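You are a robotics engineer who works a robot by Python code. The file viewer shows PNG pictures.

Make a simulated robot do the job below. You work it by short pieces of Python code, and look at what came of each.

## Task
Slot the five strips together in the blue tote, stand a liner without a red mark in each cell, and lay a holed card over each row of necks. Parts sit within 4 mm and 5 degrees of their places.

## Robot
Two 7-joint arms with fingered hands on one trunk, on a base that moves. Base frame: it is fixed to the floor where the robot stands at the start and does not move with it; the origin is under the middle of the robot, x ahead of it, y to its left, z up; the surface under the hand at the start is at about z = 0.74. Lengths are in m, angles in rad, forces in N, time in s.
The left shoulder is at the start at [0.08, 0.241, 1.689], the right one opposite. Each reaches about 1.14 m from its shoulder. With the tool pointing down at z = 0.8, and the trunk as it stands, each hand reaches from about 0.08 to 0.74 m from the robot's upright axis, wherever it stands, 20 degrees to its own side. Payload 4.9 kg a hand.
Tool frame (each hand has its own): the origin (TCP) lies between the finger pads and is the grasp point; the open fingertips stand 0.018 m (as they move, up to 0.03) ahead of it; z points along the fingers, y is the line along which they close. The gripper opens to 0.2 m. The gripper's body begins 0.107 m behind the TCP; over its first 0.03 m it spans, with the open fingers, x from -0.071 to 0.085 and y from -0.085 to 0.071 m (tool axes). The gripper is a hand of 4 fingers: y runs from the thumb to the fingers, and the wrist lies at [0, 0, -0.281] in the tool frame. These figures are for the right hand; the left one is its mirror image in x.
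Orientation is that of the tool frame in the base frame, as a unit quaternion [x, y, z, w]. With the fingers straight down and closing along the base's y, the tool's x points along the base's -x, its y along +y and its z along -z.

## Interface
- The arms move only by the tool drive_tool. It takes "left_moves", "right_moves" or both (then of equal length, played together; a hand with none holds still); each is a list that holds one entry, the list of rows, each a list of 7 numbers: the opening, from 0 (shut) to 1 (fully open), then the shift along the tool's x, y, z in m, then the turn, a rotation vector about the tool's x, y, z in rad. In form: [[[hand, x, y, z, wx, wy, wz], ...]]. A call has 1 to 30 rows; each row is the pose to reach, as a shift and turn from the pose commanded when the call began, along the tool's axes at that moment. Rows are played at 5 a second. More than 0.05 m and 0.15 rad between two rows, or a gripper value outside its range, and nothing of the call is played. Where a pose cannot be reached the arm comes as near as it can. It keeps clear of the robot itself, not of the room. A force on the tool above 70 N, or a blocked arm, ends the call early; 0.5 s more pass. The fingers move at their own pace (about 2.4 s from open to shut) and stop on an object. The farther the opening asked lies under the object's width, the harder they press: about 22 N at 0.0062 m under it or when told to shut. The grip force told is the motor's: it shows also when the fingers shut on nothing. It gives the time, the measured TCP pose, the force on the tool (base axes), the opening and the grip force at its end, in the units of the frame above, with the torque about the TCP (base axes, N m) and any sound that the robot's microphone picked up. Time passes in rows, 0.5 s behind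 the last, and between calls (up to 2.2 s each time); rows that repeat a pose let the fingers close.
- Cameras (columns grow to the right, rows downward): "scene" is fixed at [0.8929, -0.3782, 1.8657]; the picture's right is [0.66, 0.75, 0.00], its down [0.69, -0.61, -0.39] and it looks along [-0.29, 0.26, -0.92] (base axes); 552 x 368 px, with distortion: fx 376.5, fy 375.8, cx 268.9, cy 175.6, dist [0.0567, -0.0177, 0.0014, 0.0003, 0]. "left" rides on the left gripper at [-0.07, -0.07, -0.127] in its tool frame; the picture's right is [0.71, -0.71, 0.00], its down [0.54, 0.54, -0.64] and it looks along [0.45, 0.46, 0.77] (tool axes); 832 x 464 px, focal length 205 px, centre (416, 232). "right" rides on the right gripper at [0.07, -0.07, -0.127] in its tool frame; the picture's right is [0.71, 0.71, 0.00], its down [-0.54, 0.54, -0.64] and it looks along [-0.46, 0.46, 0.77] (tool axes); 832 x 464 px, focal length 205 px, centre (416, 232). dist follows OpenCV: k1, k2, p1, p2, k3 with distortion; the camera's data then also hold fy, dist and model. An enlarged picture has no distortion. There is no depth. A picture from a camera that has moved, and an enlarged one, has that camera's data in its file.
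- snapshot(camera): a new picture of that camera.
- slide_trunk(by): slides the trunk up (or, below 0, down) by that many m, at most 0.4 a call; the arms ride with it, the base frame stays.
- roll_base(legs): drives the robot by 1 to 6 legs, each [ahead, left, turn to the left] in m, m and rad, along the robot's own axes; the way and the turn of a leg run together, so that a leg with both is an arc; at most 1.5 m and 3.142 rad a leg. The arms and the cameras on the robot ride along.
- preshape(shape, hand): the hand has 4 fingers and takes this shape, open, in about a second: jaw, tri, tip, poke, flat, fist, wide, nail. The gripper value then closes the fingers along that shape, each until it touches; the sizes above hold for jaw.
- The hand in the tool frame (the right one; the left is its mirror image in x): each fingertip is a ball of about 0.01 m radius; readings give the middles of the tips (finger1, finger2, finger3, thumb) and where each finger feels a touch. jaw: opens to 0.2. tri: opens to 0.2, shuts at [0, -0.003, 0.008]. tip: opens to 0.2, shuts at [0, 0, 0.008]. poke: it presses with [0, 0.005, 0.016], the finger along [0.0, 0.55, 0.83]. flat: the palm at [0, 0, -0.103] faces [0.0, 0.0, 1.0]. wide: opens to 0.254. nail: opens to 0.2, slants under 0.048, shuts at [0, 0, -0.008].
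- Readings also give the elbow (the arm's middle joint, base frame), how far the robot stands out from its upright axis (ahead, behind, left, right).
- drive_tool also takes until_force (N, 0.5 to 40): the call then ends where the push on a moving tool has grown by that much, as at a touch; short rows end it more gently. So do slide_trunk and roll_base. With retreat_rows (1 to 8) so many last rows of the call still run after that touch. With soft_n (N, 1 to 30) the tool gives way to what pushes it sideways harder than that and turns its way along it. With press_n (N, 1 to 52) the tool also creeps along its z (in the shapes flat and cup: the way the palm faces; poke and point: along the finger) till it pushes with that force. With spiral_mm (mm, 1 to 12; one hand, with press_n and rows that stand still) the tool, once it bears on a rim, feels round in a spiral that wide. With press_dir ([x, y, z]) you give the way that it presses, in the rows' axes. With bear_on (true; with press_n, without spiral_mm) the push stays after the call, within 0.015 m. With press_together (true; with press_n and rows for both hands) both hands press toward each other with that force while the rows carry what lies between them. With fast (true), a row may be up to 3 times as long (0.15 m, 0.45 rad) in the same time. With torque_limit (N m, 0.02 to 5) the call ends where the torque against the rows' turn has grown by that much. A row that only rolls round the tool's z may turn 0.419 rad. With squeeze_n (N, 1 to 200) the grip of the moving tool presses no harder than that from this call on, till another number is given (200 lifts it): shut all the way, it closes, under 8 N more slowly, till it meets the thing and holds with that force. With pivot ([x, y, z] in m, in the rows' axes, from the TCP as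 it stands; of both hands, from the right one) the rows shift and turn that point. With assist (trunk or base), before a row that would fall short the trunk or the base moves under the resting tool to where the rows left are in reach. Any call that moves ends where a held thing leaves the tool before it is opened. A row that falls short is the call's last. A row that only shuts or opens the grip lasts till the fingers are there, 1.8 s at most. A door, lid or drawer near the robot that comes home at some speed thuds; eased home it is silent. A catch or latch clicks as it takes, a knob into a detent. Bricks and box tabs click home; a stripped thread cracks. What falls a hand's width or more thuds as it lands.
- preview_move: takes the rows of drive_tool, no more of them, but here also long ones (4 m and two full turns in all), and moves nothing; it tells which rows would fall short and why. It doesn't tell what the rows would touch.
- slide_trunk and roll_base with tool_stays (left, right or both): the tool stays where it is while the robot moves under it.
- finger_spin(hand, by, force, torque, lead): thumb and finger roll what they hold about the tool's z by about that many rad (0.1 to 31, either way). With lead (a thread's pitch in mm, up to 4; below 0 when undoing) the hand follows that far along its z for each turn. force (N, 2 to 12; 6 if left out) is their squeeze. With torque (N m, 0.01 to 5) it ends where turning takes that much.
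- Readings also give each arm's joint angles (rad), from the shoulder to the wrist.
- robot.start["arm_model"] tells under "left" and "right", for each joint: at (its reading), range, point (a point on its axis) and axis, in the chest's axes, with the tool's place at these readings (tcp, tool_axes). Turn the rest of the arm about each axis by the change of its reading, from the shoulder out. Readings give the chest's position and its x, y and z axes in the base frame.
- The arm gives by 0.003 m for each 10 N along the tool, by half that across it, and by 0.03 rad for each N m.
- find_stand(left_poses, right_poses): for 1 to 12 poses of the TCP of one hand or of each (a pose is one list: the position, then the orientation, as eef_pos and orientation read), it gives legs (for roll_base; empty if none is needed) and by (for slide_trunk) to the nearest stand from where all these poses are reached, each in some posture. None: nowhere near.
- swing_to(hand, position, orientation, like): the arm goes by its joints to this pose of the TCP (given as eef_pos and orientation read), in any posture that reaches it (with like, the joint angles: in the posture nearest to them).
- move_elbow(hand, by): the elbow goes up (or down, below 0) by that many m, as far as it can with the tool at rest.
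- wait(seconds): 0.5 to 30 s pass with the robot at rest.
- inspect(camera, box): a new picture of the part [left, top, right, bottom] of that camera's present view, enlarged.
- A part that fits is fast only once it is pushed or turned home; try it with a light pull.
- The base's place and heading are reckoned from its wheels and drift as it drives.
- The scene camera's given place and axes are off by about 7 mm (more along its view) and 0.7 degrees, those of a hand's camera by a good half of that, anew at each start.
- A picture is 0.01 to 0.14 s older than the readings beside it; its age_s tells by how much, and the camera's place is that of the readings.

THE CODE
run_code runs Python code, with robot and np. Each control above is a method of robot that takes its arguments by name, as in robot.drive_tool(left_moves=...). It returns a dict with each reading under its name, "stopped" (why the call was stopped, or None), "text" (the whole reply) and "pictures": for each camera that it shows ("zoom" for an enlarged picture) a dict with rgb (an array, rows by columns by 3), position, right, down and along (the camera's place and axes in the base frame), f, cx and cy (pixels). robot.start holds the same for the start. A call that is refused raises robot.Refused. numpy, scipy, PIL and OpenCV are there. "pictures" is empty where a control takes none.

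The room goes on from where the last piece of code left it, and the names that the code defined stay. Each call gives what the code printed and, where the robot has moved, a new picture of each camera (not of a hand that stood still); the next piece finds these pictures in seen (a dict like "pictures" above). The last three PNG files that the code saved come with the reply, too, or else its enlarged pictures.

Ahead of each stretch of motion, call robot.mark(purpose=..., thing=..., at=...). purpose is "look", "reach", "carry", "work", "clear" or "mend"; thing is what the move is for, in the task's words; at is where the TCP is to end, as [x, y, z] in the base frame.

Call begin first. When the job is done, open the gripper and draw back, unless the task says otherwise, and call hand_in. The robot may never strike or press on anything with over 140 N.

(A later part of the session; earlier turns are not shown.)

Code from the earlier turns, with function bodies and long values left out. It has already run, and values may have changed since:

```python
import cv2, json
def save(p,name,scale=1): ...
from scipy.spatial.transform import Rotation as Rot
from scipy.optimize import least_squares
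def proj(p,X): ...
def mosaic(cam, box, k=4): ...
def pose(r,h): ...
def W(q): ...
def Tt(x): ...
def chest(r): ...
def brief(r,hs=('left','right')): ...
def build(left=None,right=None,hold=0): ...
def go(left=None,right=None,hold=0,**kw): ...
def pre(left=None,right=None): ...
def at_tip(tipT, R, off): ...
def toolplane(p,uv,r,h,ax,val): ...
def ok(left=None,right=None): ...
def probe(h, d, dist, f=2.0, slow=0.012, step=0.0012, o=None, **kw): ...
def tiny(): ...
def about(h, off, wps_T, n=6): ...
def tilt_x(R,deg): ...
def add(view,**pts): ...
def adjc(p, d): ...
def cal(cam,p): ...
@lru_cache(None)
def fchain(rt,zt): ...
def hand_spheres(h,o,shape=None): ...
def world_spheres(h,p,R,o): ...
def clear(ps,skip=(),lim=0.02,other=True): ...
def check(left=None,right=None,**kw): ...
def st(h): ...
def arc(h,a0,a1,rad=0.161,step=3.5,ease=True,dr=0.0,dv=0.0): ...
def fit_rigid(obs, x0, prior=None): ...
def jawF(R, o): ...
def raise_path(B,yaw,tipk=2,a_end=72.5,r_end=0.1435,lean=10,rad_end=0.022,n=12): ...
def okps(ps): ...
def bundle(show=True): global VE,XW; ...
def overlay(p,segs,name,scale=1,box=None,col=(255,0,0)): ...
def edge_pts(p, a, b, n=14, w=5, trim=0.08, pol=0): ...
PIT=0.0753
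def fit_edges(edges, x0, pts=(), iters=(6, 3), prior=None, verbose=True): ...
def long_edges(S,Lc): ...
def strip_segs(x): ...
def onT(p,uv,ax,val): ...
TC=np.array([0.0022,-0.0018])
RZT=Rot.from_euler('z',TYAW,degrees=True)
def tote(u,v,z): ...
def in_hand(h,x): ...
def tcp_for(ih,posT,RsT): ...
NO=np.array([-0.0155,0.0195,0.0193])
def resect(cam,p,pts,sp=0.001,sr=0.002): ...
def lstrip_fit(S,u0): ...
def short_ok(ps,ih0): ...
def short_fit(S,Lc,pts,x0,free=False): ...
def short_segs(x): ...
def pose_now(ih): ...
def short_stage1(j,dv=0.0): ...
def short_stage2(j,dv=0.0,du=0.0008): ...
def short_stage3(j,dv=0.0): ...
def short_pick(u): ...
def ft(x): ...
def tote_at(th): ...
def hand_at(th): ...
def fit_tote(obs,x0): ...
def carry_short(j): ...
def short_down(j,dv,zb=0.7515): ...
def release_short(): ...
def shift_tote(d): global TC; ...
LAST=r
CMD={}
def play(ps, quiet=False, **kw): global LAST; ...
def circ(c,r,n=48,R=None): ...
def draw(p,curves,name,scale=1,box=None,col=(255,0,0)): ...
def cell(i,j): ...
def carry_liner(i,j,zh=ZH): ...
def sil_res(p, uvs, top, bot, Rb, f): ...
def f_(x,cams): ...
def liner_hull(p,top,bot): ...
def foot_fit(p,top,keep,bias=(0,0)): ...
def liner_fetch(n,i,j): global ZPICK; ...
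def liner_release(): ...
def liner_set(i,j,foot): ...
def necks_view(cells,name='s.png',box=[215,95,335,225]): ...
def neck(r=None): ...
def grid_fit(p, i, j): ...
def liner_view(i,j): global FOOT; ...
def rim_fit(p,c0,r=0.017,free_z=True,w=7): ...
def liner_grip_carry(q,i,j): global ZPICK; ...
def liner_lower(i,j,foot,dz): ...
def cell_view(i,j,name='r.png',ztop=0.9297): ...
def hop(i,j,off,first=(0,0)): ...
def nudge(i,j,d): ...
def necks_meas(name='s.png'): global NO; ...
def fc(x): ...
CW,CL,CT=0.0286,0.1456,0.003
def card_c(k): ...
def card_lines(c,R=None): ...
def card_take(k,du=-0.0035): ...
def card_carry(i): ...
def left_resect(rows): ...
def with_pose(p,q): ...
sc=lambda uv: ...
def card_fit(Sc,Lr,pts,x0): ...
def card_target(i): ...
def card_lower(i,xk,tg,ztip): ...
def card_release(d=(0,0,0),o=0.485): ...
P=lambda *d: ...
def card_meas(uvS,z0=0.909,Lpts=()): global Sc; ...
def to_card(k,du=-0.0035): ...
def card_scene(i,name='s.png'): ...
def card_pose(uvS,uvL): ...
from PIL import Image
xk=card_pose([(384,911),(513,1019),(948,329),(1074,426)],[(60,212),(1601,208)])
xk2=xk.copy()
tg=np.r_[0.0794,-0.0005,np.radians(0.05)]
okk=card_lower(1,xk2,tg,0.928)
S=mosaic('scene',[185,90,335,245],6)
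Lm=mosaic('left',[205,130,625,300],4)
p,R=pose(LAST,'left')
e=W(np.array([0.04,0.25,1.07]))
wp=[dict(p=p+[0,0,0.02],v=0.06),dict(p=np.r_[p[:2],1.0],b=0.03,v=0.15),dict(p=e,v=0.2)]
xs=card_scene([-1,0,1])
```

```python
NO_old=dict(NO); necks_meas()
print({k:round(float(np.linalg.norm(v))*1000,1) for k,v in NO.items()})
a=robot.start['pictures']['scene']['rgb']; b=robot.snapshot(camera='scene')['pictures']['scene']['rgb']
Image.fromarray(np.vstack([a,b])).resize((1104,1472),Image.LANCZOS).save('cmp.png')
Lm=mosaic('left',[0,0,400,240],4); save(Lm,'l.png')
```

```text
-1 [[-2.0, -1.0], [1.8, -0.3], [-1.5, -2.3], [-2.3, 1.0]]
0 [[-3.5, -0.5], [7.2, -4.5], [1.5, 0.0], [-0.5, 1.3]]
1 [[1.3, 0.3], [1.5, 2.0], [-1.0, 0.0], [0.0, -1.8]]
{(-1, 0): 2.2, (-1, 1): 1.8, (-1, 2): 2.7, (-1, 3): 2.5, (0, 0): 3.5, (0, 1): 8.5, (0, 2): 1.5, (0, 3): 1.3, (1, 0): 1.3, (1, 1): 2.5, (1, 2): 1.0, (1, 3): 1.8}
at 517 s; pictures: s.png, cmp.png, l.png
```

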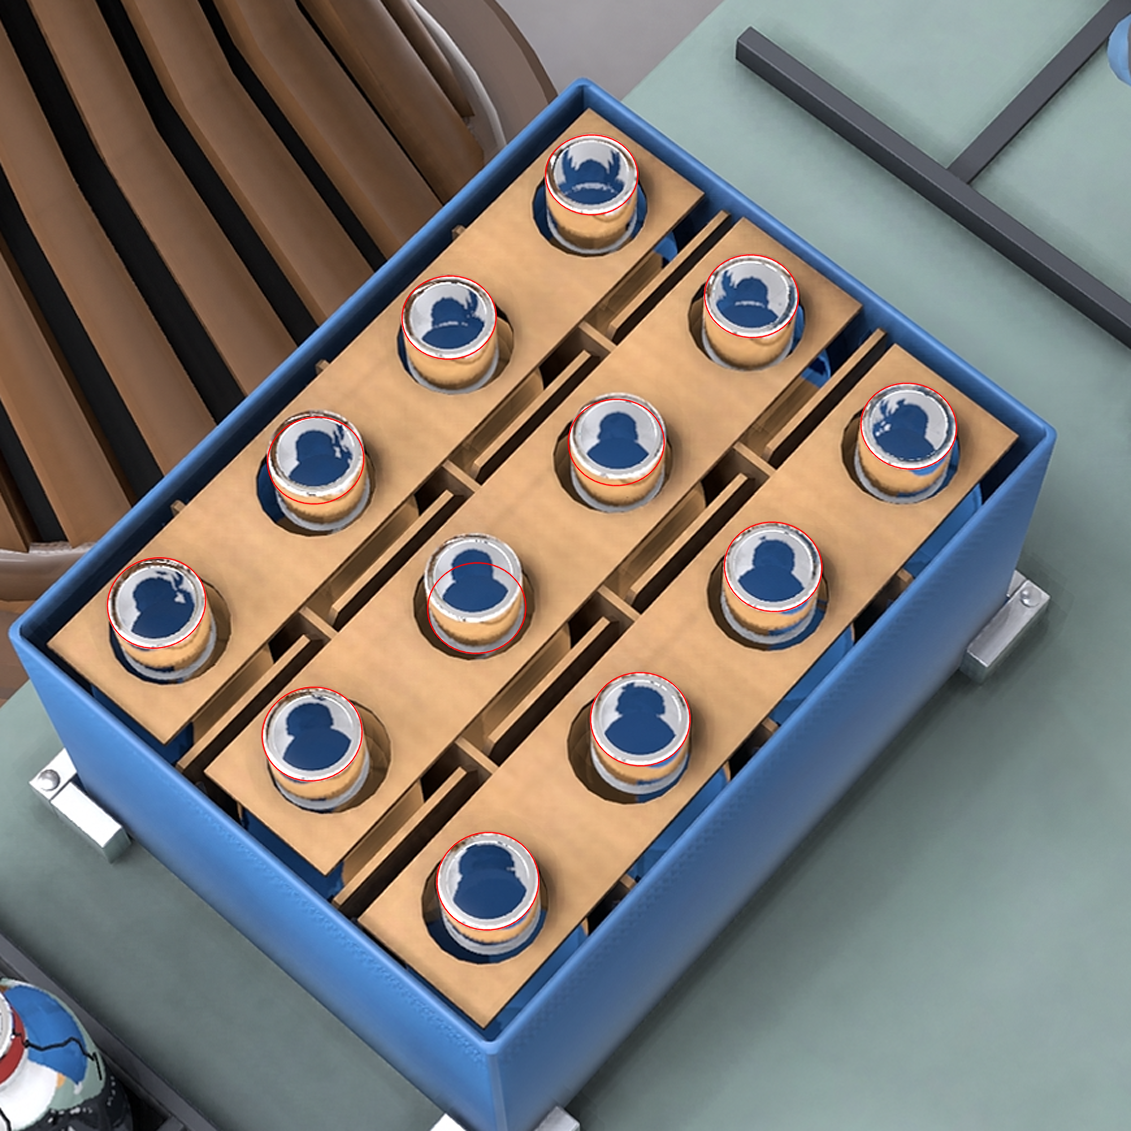

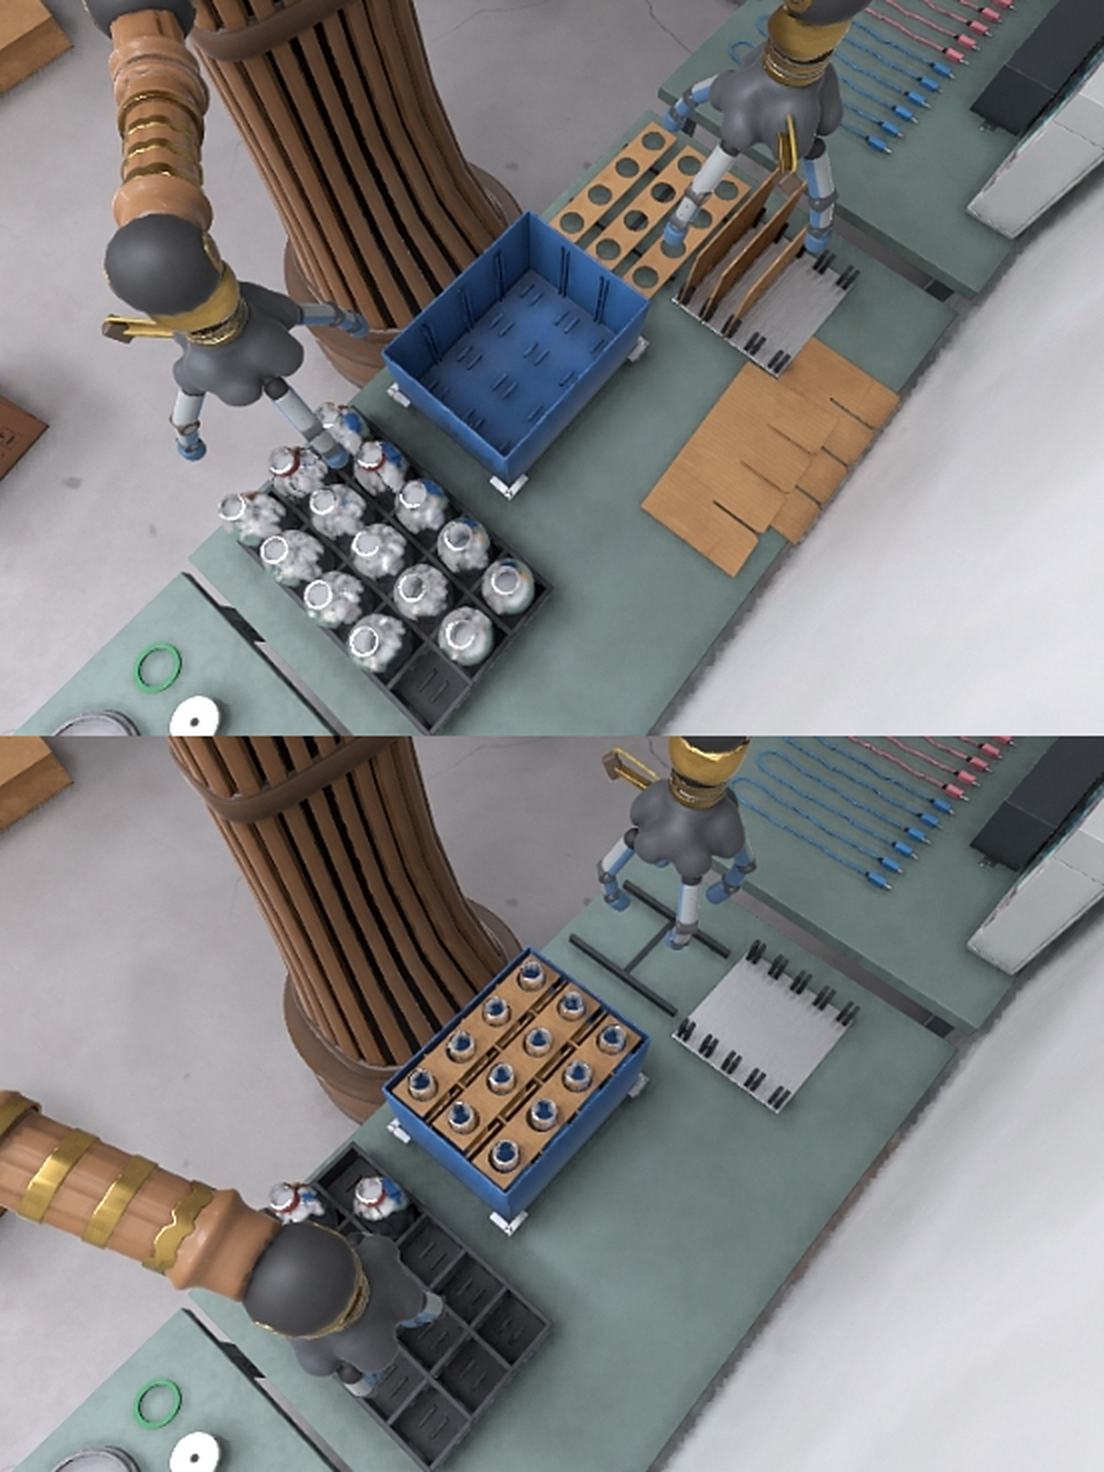

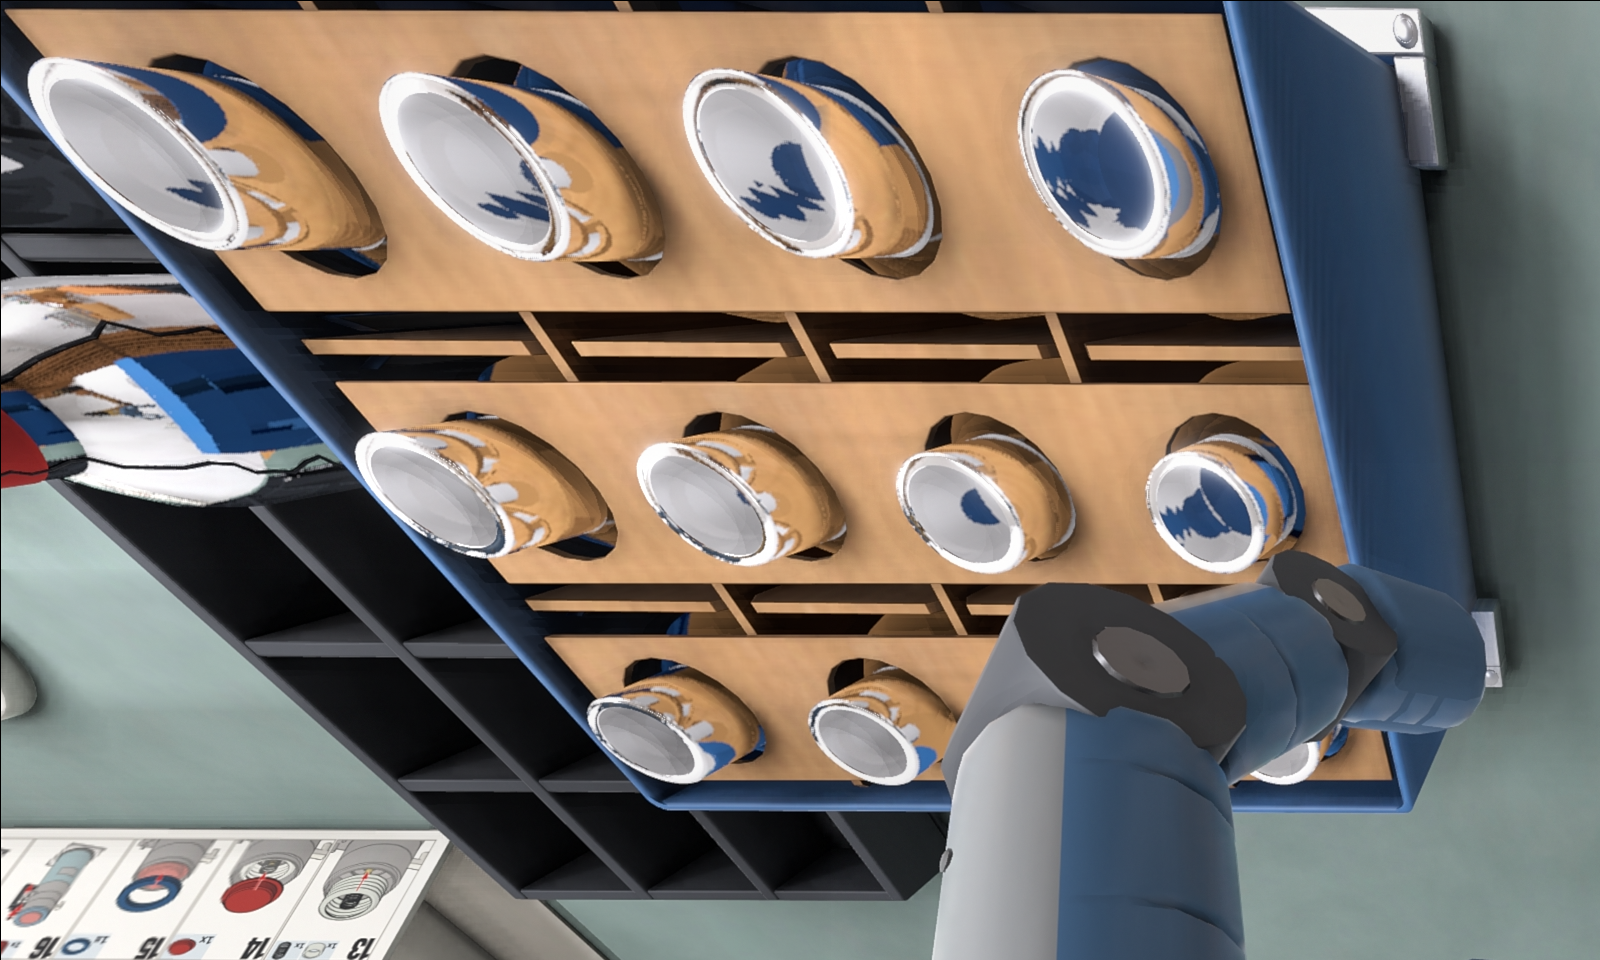

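```python
NO=dict(NO_old)
S=mosaic('scene',[190,95,335,240],6); Sc=cal('scene',S); cs=[]; NN={}
for i in (-1,0,1):
    for j in range(4):
        c,s_=rim_fit(Sc,np.r_[cell(i,j)+NO[i,j],0.9300],free_z=False,w=2); NN[i,j]=c[:2]-cell(i,j); cs.append(circ(c,0.017))
    print(i,[np.round(NN[i,j]*1000,1).tolist() for j in range(4)],[round(float(np.linalg.norm(NN[i,j]))*1000,1) for j in range(4)])
draw(Sc,cs,'s.png',scale=1.5)
Lc=cal('left',Lm); cl=[circ(np.r_[cell(i,j)+NO[i,j],0.93],0.017) for i in (-1,0,1) for j in range(4)]
for i in (-1,0,1): cl+=card_lines(xs[i][:3],Rot.from_rotvec(xs[i][3:6]))[:1]
draw(Lc,cl,'l.png')
```

```text
-1 [[-2.0, -1.0], [1.8, -0.3], [-1.5, -2.3], [-2.3, 1.0]] [2.2, 1.8, 2.7, 2.5]
0 [[-3.5, -0.5], [-1.5, 3.3], [0.3, 2.5], [-0.5, 1.3]] [3.5, 3.6, 2.5, 1.3]
1 [[1.3, 0.3], [1.5, 2.0], [-1.0, 0.0], [0.0, -1.8]] [1.3, 2.5, 1.0, 1.8]
at 517 s; pictures: s.png, l.png
```

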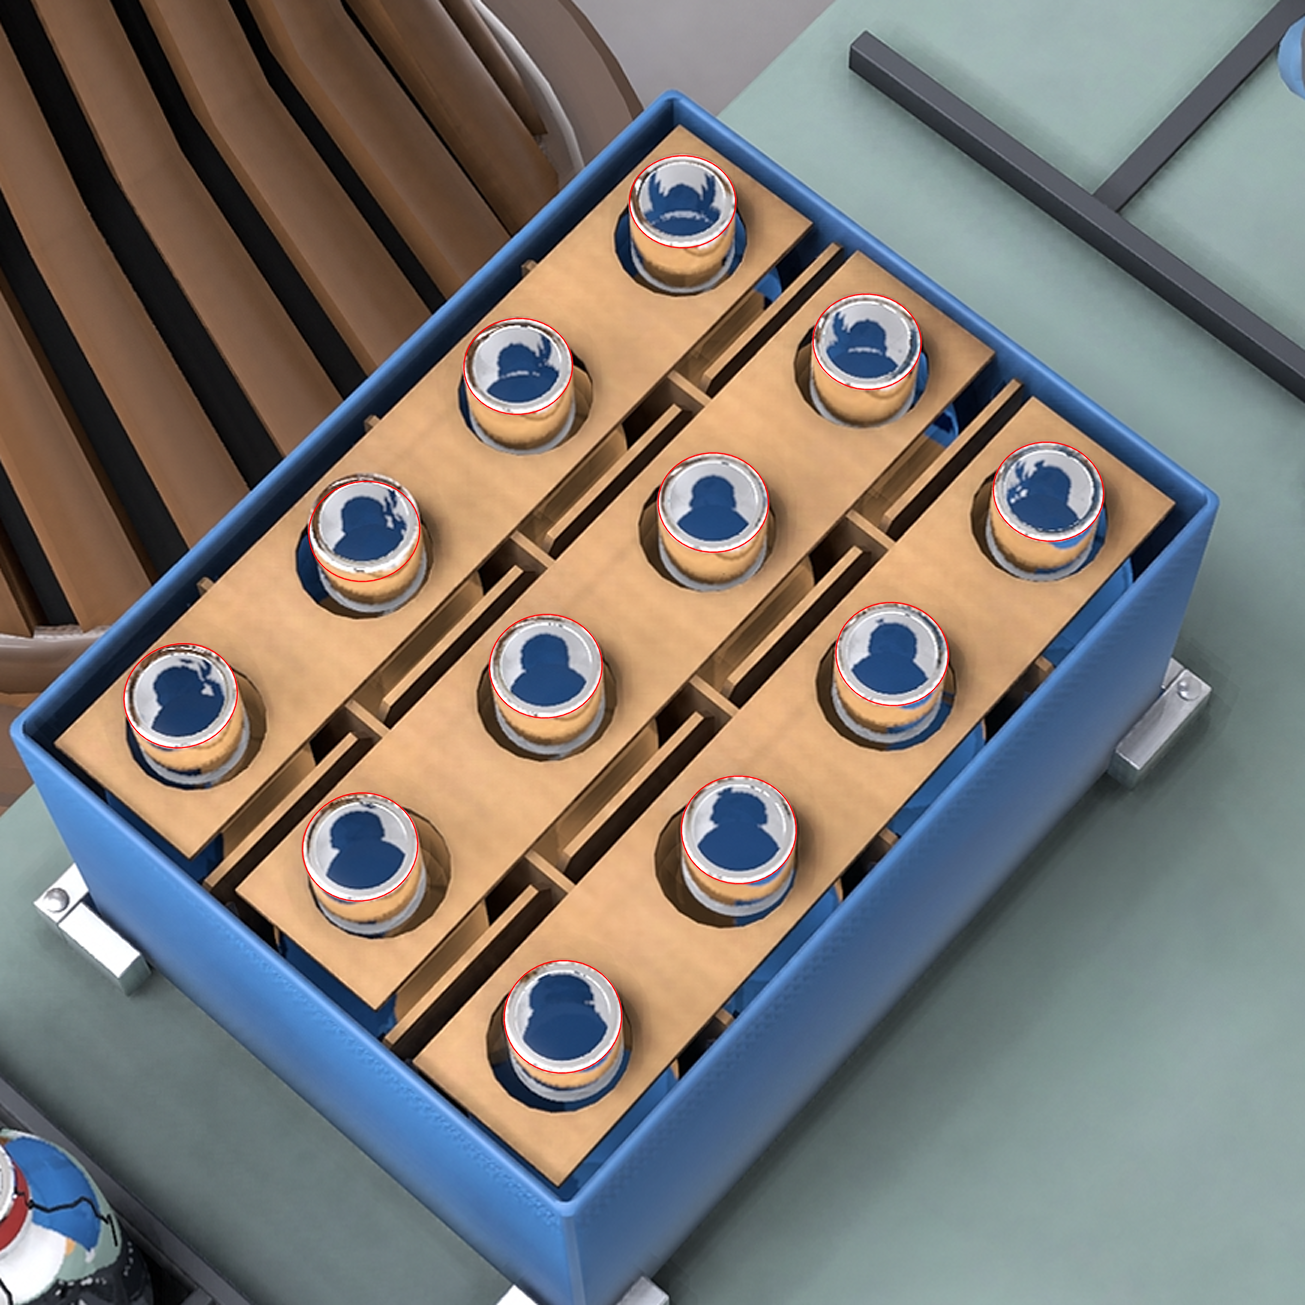

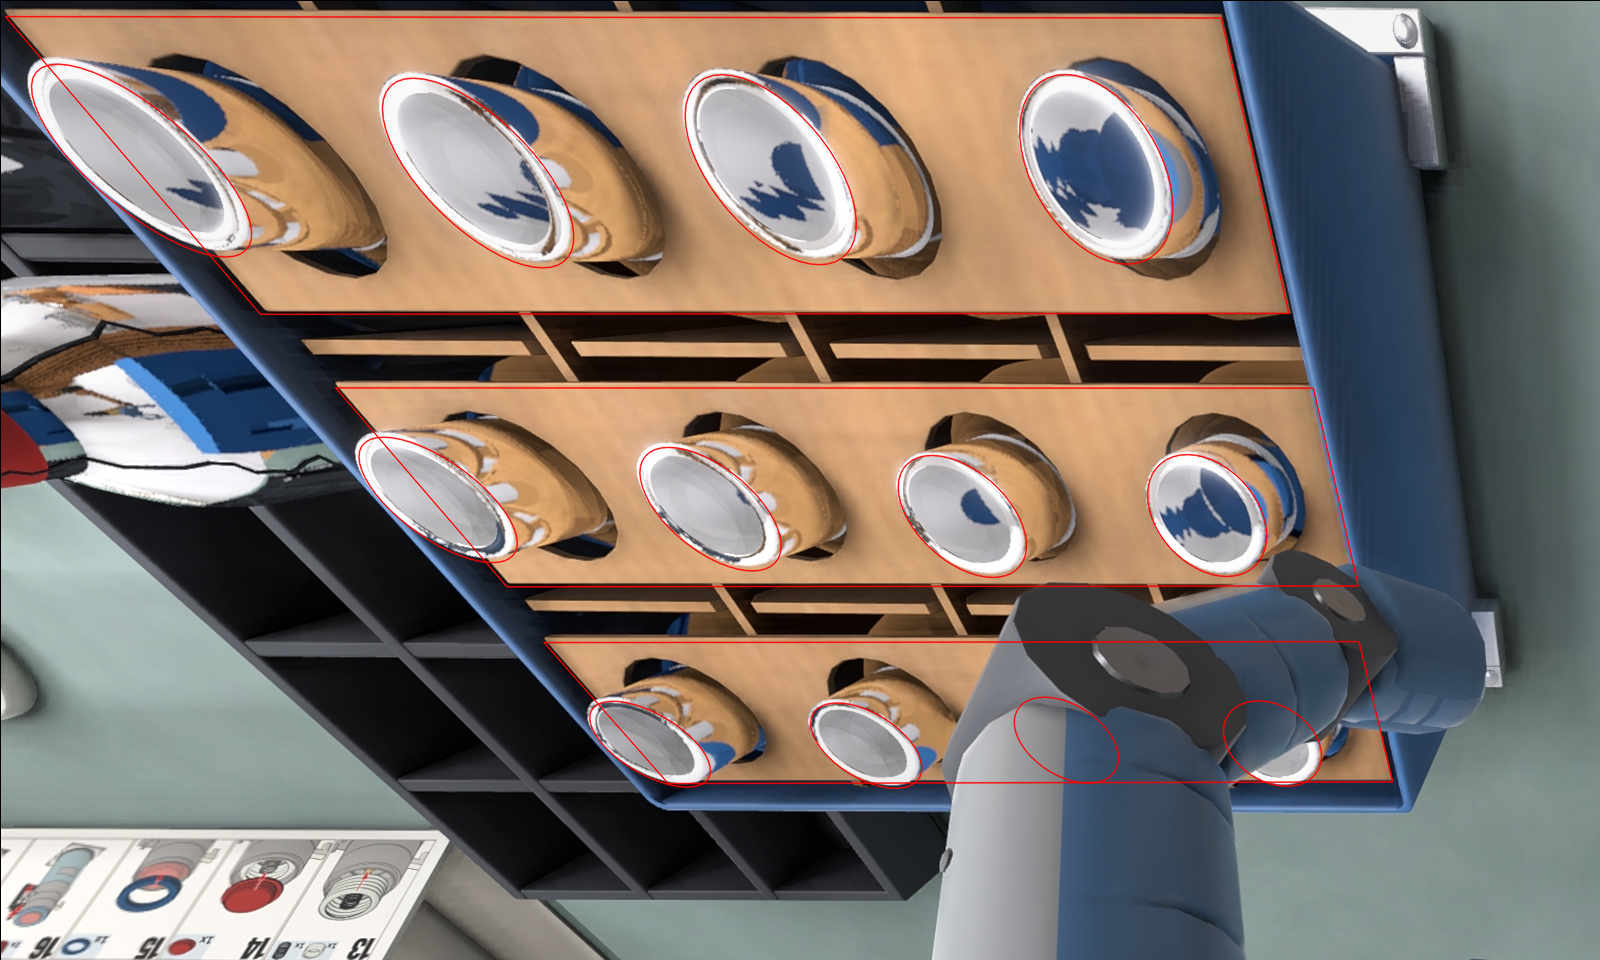

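```python
Rp=robot.snapshot(camera='right')['pictures']['right']; save(Rp,'r.png')
print(TC, RZT.as_rotvec())
```

```text
[ 0.0035 -0.0001] [ 0.      0.     -0.0044]
at 517 s; pictures: r.png
```

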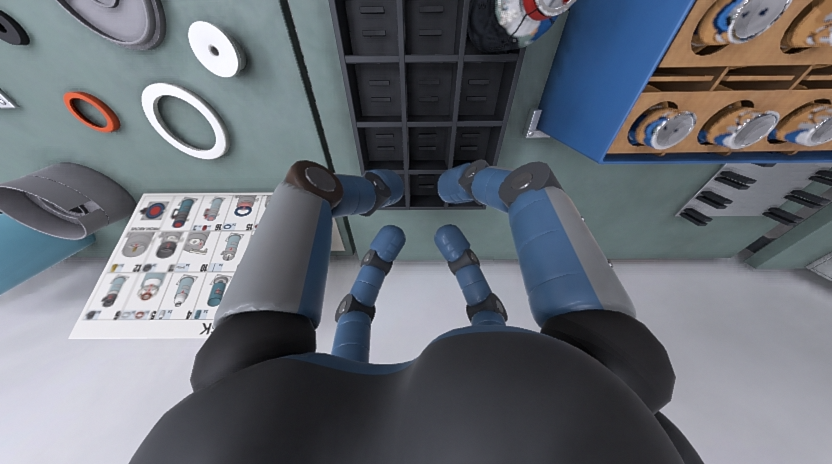

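```python
PS={'scene':cal('scene',mosaic('scene',[185,90,335,245],6)),'left':cal('left',mosaic('left',[0,0,400,240],5)),'right':cal('right',mosaic('right',[560,0,832,180],5))}
for k,p in PS.items(): print(k,np.round(Tt(p['position']),3),p['rgb'].shape)
cl=[circ(np.r_[cell(i,j)+NO[i,j],0.93],0.017) for i in (-1,0,1) for j in range(4)]
for i in (-1,0,1): cl+=card_lines(xs[i][:3],Rot.from_rotvec(xs[i][3:6]))[:1]
cl.append(np.array([tote(a_*0.1135,b_*0.1515,0.9135) for a_,b_ in ((-1,-1),(-1,1),(1,1),(1,-1),(-1,-1))]))
draw(PS['right'],cl,'r.png')
im=Image.fromarray(PS['scene']['rgb'][440:680,20:340]).resize((1280,960),Image.BICUBIC); im.save('s.png')
```

```text
scene [ 0.303 -0.309  1.868] (930, 900, 3)
left [-0.061  0.25   1.202] (1200, 2000, 3)
right [ 0.029 -0.362  1.144] (900, 1360, 3)
at 517 s; pictures: r.png, s.png
```

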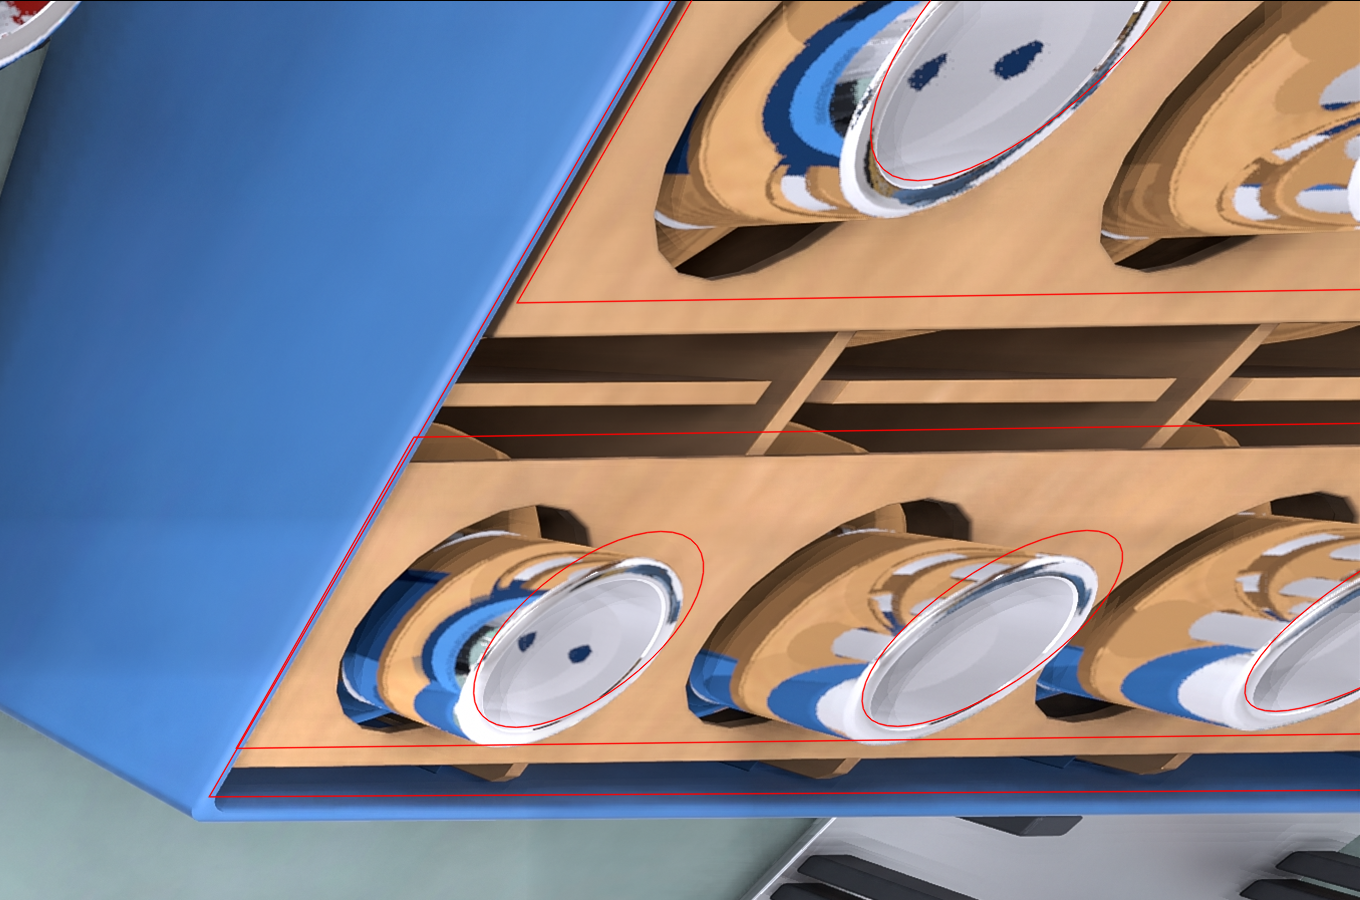

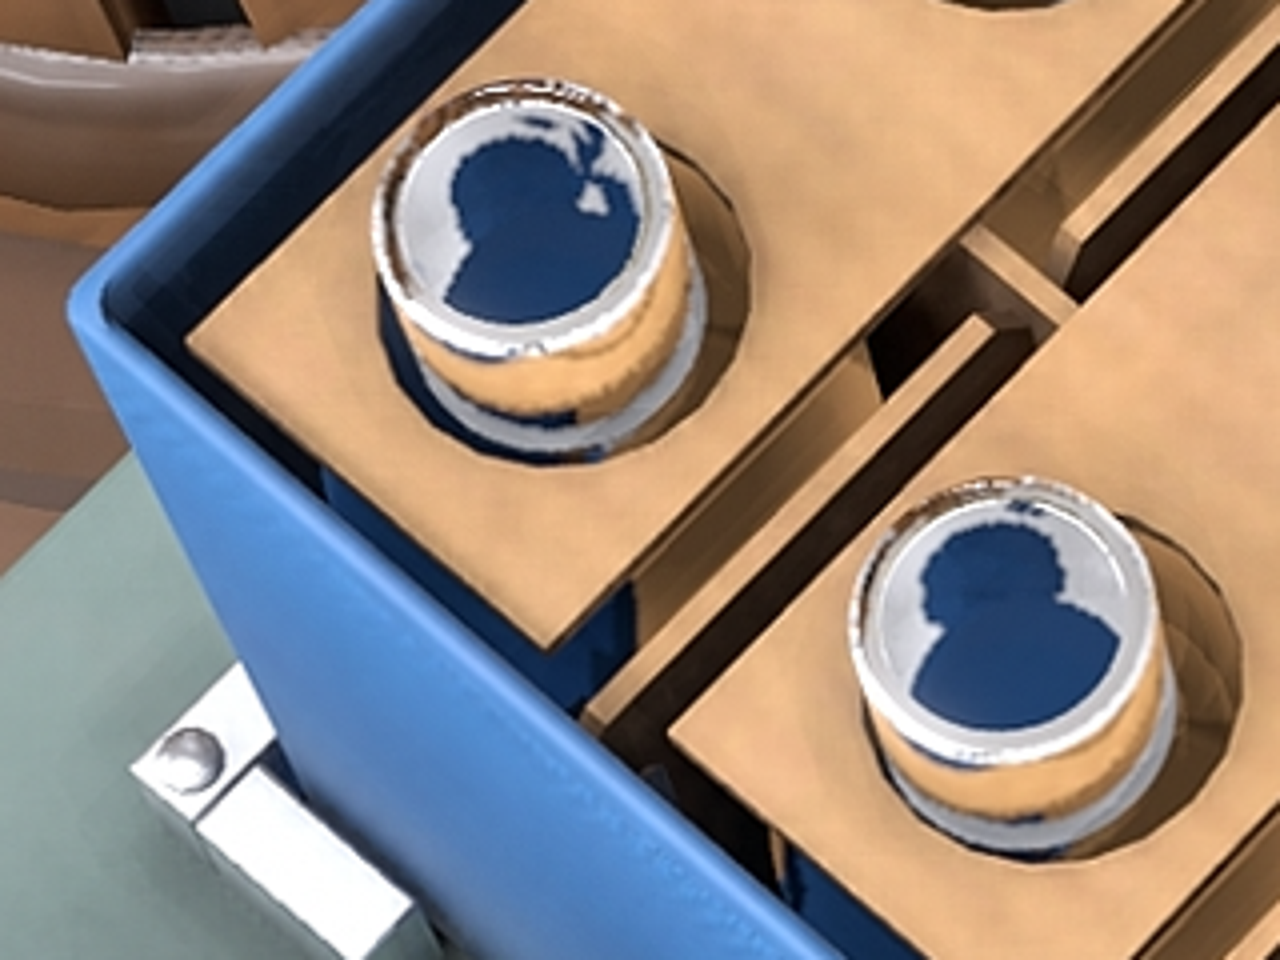

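```python
from matplotlib.path import Path as MP
```

```text
Traceback (most recent call last):
  File "code175", line 1, in <module>
    from matplotlib.path import Path as MP
ModuleNotFoundError: No module named 'matplotlib'
at 517 s; pictures: none, as the robot has not moved
```

```python
Xr=W(np.array([np.r_[cell(1,0)+NO[1,0],0.9295],np.r_[cell(1,1)+NO[1,1],0.9295],tote(0.1135,-0.1515,0.913)]))
s=least_squares(lambda d:np.r_[(proj(adjc(PS['right'],d),Xr)-np.array([(571,652),(968,650),(205,810)])).ravel()/2,(proj(adjc(PS['right'],d),W(xs[0][:3]+[CW,-0.09,0]))[0,1]-329)/2,d[:3]/0.002,d[3:]/0.008],np.zeros(6),x_scale='jac'); print(s.x,s.fun.round(1))
IM={k:cv2.GaussianBlur(p['rgb'].astype(np.float32),(0,0),0.9) for k,p in PS.items()}
MASK={k:np.zeros(p['rgb'].shape[:2],np.uint8) for k,p in PS.items()}
cv2.fillPoly(MASK['left'],[(np.array([(925,960),(940,740),(1010,575),(1150,585),(1270,540),(1400,565),(1500,640),(1480,740),(1330,735),(1250,790),(1255,960)])*1.25).astype(np.int32)],1)
IJ=[(i,j) for i in (-1,0,1) for j in range(4)]
def unpack(x): return dict(left=x[0:6],right=x[6:12],scene=np.zeros(6),t=x[12:19],c=x[19:28].reshape(3,3),cs=x[28:32],n=x[32:56].reshape(12,2),ns=x[56:59])
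x0=np.r_[np.zeros(6),s.x,TC,RZT.as_rotvec()[2],0.1135,0.1515,0.9125,0.002,np.concatenate([np.r_[xs[i][:2],xs[i][5]] for i in (-1,0,1)]),0.9088,CW,CL,CT,np.concatenate([cell(*k)+NO[k] for k in IJ]),0.0155,0.9290,0.0015]
unit=lambda a:a/np.linalg.norm(a,axis=-1,keepdims=True)
def curves(x,cam):
    P=unpack(x); p=adjc(PS[cam],P[cam]); o=Tt(p['position']); out=[]
    cx,cy,yw,A,B,H,ro=P['t']; Rz=Rot.from_euler('z',yw); t=np.linspace(-0.9,0.9,40)
    for nm,L in (('w-u',np.c_[-A+0*t,B*t,H+0*t]),('w+u',np.c_[A+0*t,B*t,H+0*t]),('w-v',np.c_[A*t,-B+0*t,H+0*t]),('w+v',np.c_[A*t,B+0*t,H+0*t])):
        X=Rz.apply(L)+[cx,cy,0]; n=unit(np.cross(X-o,X[-1]-X[0])); n*=np.sign(n[:,2:3]); out.append((nm,X+ro*n))
    z,cw,cl_,ct=P['cs']
    for m in range(3):
        c=np.r_[P['c'][m,:2],0]; Rz=Rot.from_euler('z',P['c'][m,2]); ol=Rz.inv().apply(o-c); t=np.linspace(-0.95,0.95,36); t2=np.linspace(-0.8,0.8,8)
        for sg in (-1,1):
            out.append(('c%du%+d'%(m,sg),c+Rz.apply(np.c_[sg*cw+0*t,cl_*t,z-(ct if sg*ol[0]>cw else 0)+0*t])))
            if sg*ol[1]<cl_: out.append(('c%dv%+d'%(m,sg),c+Rz.apply(np.c_[cw*t2,sg*cl_+0*t2,z+0*t2])))
    Rl,Hn,rn=P['ns']; a=np.linspace(0,2*np.pi,40,endpoint=False); rad=np.c_[np.cos(a),np.sin(a),0*a]; tg_=np.c_[-np.sin(a),np.cos(a),0*a]
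    for m in range(12):
        X=np.r_[P['n'][m],Hn]+Rl*rad; n=unit(np.cross(X-o,tg_)); n*=np.sign((n*rad).sum(1))[:,None]; out.append(('n%d'%m,X+rn*n))
    return p,o,out
def visible(x,o,nm,X):
    P=unpack(x); v=np.ones(len(X),bool); d=unit(o-X)
    for h in np.linspace(0.0,0.03,16):
        Y=X+d*(h/d[:,2:3])
        for m in range(12):
            if nm!='n%d'%m: v&=~((np.linalg.norm(Y[:,:2]-P['n'][m],axis=1)<0.0195)&(Y[:,2]<0.932))
    if nm[0]=='c':
        Y=X+d*((0.915-X[:,2:3])/d[:,2:3]); v&=(np.abs(Y[:,0]-TC[0])<0.1105)&(np.abs(Y[:,1]-TC[1])<0.1485)
    return v
def collect(x,w):
    D={}
    for cam in PS:
        p,o,cs=curves(x,cam); im=IM[cam]; D[cam]=[]; ss=np.arange(-w,w+0.01,0.25)
        for nm,X in cs:
            uv=proj(p,W(X)); tg_=unit(np.roll(uv,-1,0)-np.roll(uv,1,0)) if nm[0]=='n' else unit(np.gradient(uv,axis=0)); vis=visible(x,o,nm,X); E=[]
            for k in np.where(vis)[0]:
                c=uv[k]; d=tg_[k]; nn=np.array([-d[1],d[0]])
                if not(w+3<c[0]<im.shape[1]-w-3 and w+3<c[1]<im.shape[0]-w-3) or MASK[cam][int(c[1]),int(c[0])]: continue
                g=0
                for kk in (-1.5,0,1.5):
                    q=(c+kk*d+ss[:,None]*nn).astype(np.float32); g=g+cv2.remap(im,q[None,:,0],q[None,:,1],cv2.INTER_LINEAR)[0]
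                g=g/3
                if nm[0]=='n': g=np.c_[g[:,0]-g[:,2]]*1.0   # tan against grey: the blue-red balance marks the lip's outline
                gr=np.linalg.norm(g[4:]-g[:-4],axis=1); j=gr.argmax()
                if 0<j<len(gr)-1 and gr[j]>7:
                    m=slice(max(j-4,0),j+5); wt=np.maximum(gr[m]-0.6*gr[j],0); E.append((k,c+nn*(ss[2:-2][m]@wt/wt.sum()),nn))
            D[cam].append((np.array([e[0] for e in E],int),np.array([e[1] for e in E]).reshape(-1,2),np.array([e[2] for e in E]).reshape(-1,2)))
    return D
WT={'scene':1.5,'left':1.0,'right':0.6}
def resid(x,D,split=False):
    r=[]; names=[]
    for cam in PS:
        p,o,cs=curves(x,cam)
        for (nm,X),(k,q,nn) in zip(cs,D[cam]):
            if len(k): r.append(((proj(p,W(X[k]))-q)*nn).sum(1)*WT[cam]); names.append((cam,nm))
    if split: return dict(zip(names,r))
    return np.concatenate(r+[(x-x0)/np.r_[[0.003]*3,[0.01]*3,[0.003]*3,[0.01]*3,[0.01]*2,0.02,0.003,0.003,0.002,0.001,[0.01,0.01,0.02]*3,0.001,0.002,0.002,0.0005,[0.01]*24,0.002,0.002,0.001]])
xb=x0.copy()
for w in (9,6,4,3.5):
    D=collect(xb,w); sb=least_squares(resid,xb,args=(D,),loss='soft_l1',f_scale=0.7,x_scale='jac',max_nfev=25); xb=sb.x; P=unpack(xb)
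    Rz=Rot.from_euler('z',P['t'][2]); off=np.array([Rz.inv().apply(np.r_[P['n'][m]-P['t'][:2],0])[:2]-[i*PIT,(j-1.5)*PIT] for m,(i,j) in enumerate(IJ)])
    print(w,'tote',P['t'].round(4),'card',P['cs'].round(4),'neck',P['ns'].round(4),'med',np.median(np.abs(sb.fun)).round(2)); print((np.linalg.norm(off,axis=1)*1000).round(1))
print((off*1000).round(1).tolist()); print('cards',[(Rz.inv().apply(np.r_[P['c'][m,:2]-P['t'][:2],0])[:2]*1000-[(m-1)*PIT*1000,0]).round(1).tolist() for m in range(3)],np.degrees(P['c'][:,2]-P['t'][2]).round(2))
print({k:(len(v),round(float(np.median(v)),1)) for k,v in resid(xb,D,True).items() if k[1][0]=='w' or k[1] in('n4','n5')})
for cam,fn,sc_ in (('scene','s.png',1.4),('left','l.png',0.85),('right','r.png',1)):
    p,o,cs=curves(xb,cam); draw(p,[np.vstack([X,X[:1]]) if nm[0]=='n' else X for nm,X in cs],fn,scale=sc_)
```

```text
[-0.0022  0.0004 -0.0031  0.0111 -0.0023 -0.0005] [ 0.2  0.7 -0.5  1.1  0.1  0.6 -2.1 -1.1  0.2 -1.6  1.4 -0.3 -0.1]
9 tote [ 0.0029 -0.0019 -0.0033  0.1137  0.1505  0.9142  0.0016] card [ 0.9081  0.0289  0.1462 -0.0005] neck [0.0164 0.9306 0.0006] med 0.42
[1.1 3.4 1.2 3.  2.9 4.7 3.8 2.5 2.7 4.1 1.  1.1]
6 tote [ 0.0029 -0.0018 -0.0029  0.1138  0.1506  0.9142  0.0015] card [ 0.9082  0.0289  0.1461 -0.0006] neck [0.0166 0.9306 0.0004] med 0.36
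[1.1 3.2 1.2 2.9 2.8 4.7 3.9 2.5 2.6 4.1 0.9 1.3]
4 tote [ 0.0028 -0.0018 -0.0031  0.1138  0.1506  0.9142  0.0015] card [ 0.9082  0.0289  0.1461 -0.0006] neck [0.0166 0.9306 0.0004] med 0.31
[1.1 3.3 1.2 2.9 2.7 4.8 3.9 2.4 2.6 4.1 0.9 1.1]
3.5 tote [ 0.0029 -0.0017 -0.0031  0.1138  0.1509  0.9139  0.0017] card [ 0.9083  0.0289  0.146  -0.0005] neck [0.0166 0.9305 0.0004] med 0.27
[1.1 3.2 1.3 2.9 2.7 4.7 3.8 2.4 2.5 4.  0.9 1.1]
[[-1.1, 0.2], [0.4, 3.1], [-0.9, -0.9], [-1.5, 2.4], [-2.5, 0.9], [-0.7, 4.6], [1.1, 3.6], [0.4, 2.3], [1.9, 1.6], [2.2, 3.4], [-0.1, 0.9], [0.9, -0.6]]
cards [[-0.5, 1.1], [-1.0, 3.6], [0.2, -0.4]] [0.43 0.35 0.35]
{('scene', 'w-u'): (40, -0.0), ('scene', 'w+u'): (40, 0.3), ('scene', 'w-v'): (40, 0.1), ('scene', 'w+v'): (26, -5.0), ('scene', 'n4'): (38, -0.0), ('scene', 'n5'): (39, 0.0), ('left', 'w+u'): (20, -0.6), ('left', 'w-v'): (26, -0.2), ('left', 'w+v'): (27, 0.5), ('left', 'n4'): (24, -0.2), ('left', 'n5'): (37, 0.4), ('right', 'w+u'): (35, -0.2), ('right', 'w-v'): (22, 0.0), ('right', 'n4'): (18, 0.1), ('right', 'n5'): (3, 0.2)}
at 517 s; pictures: s.png, l.png, r.png
```

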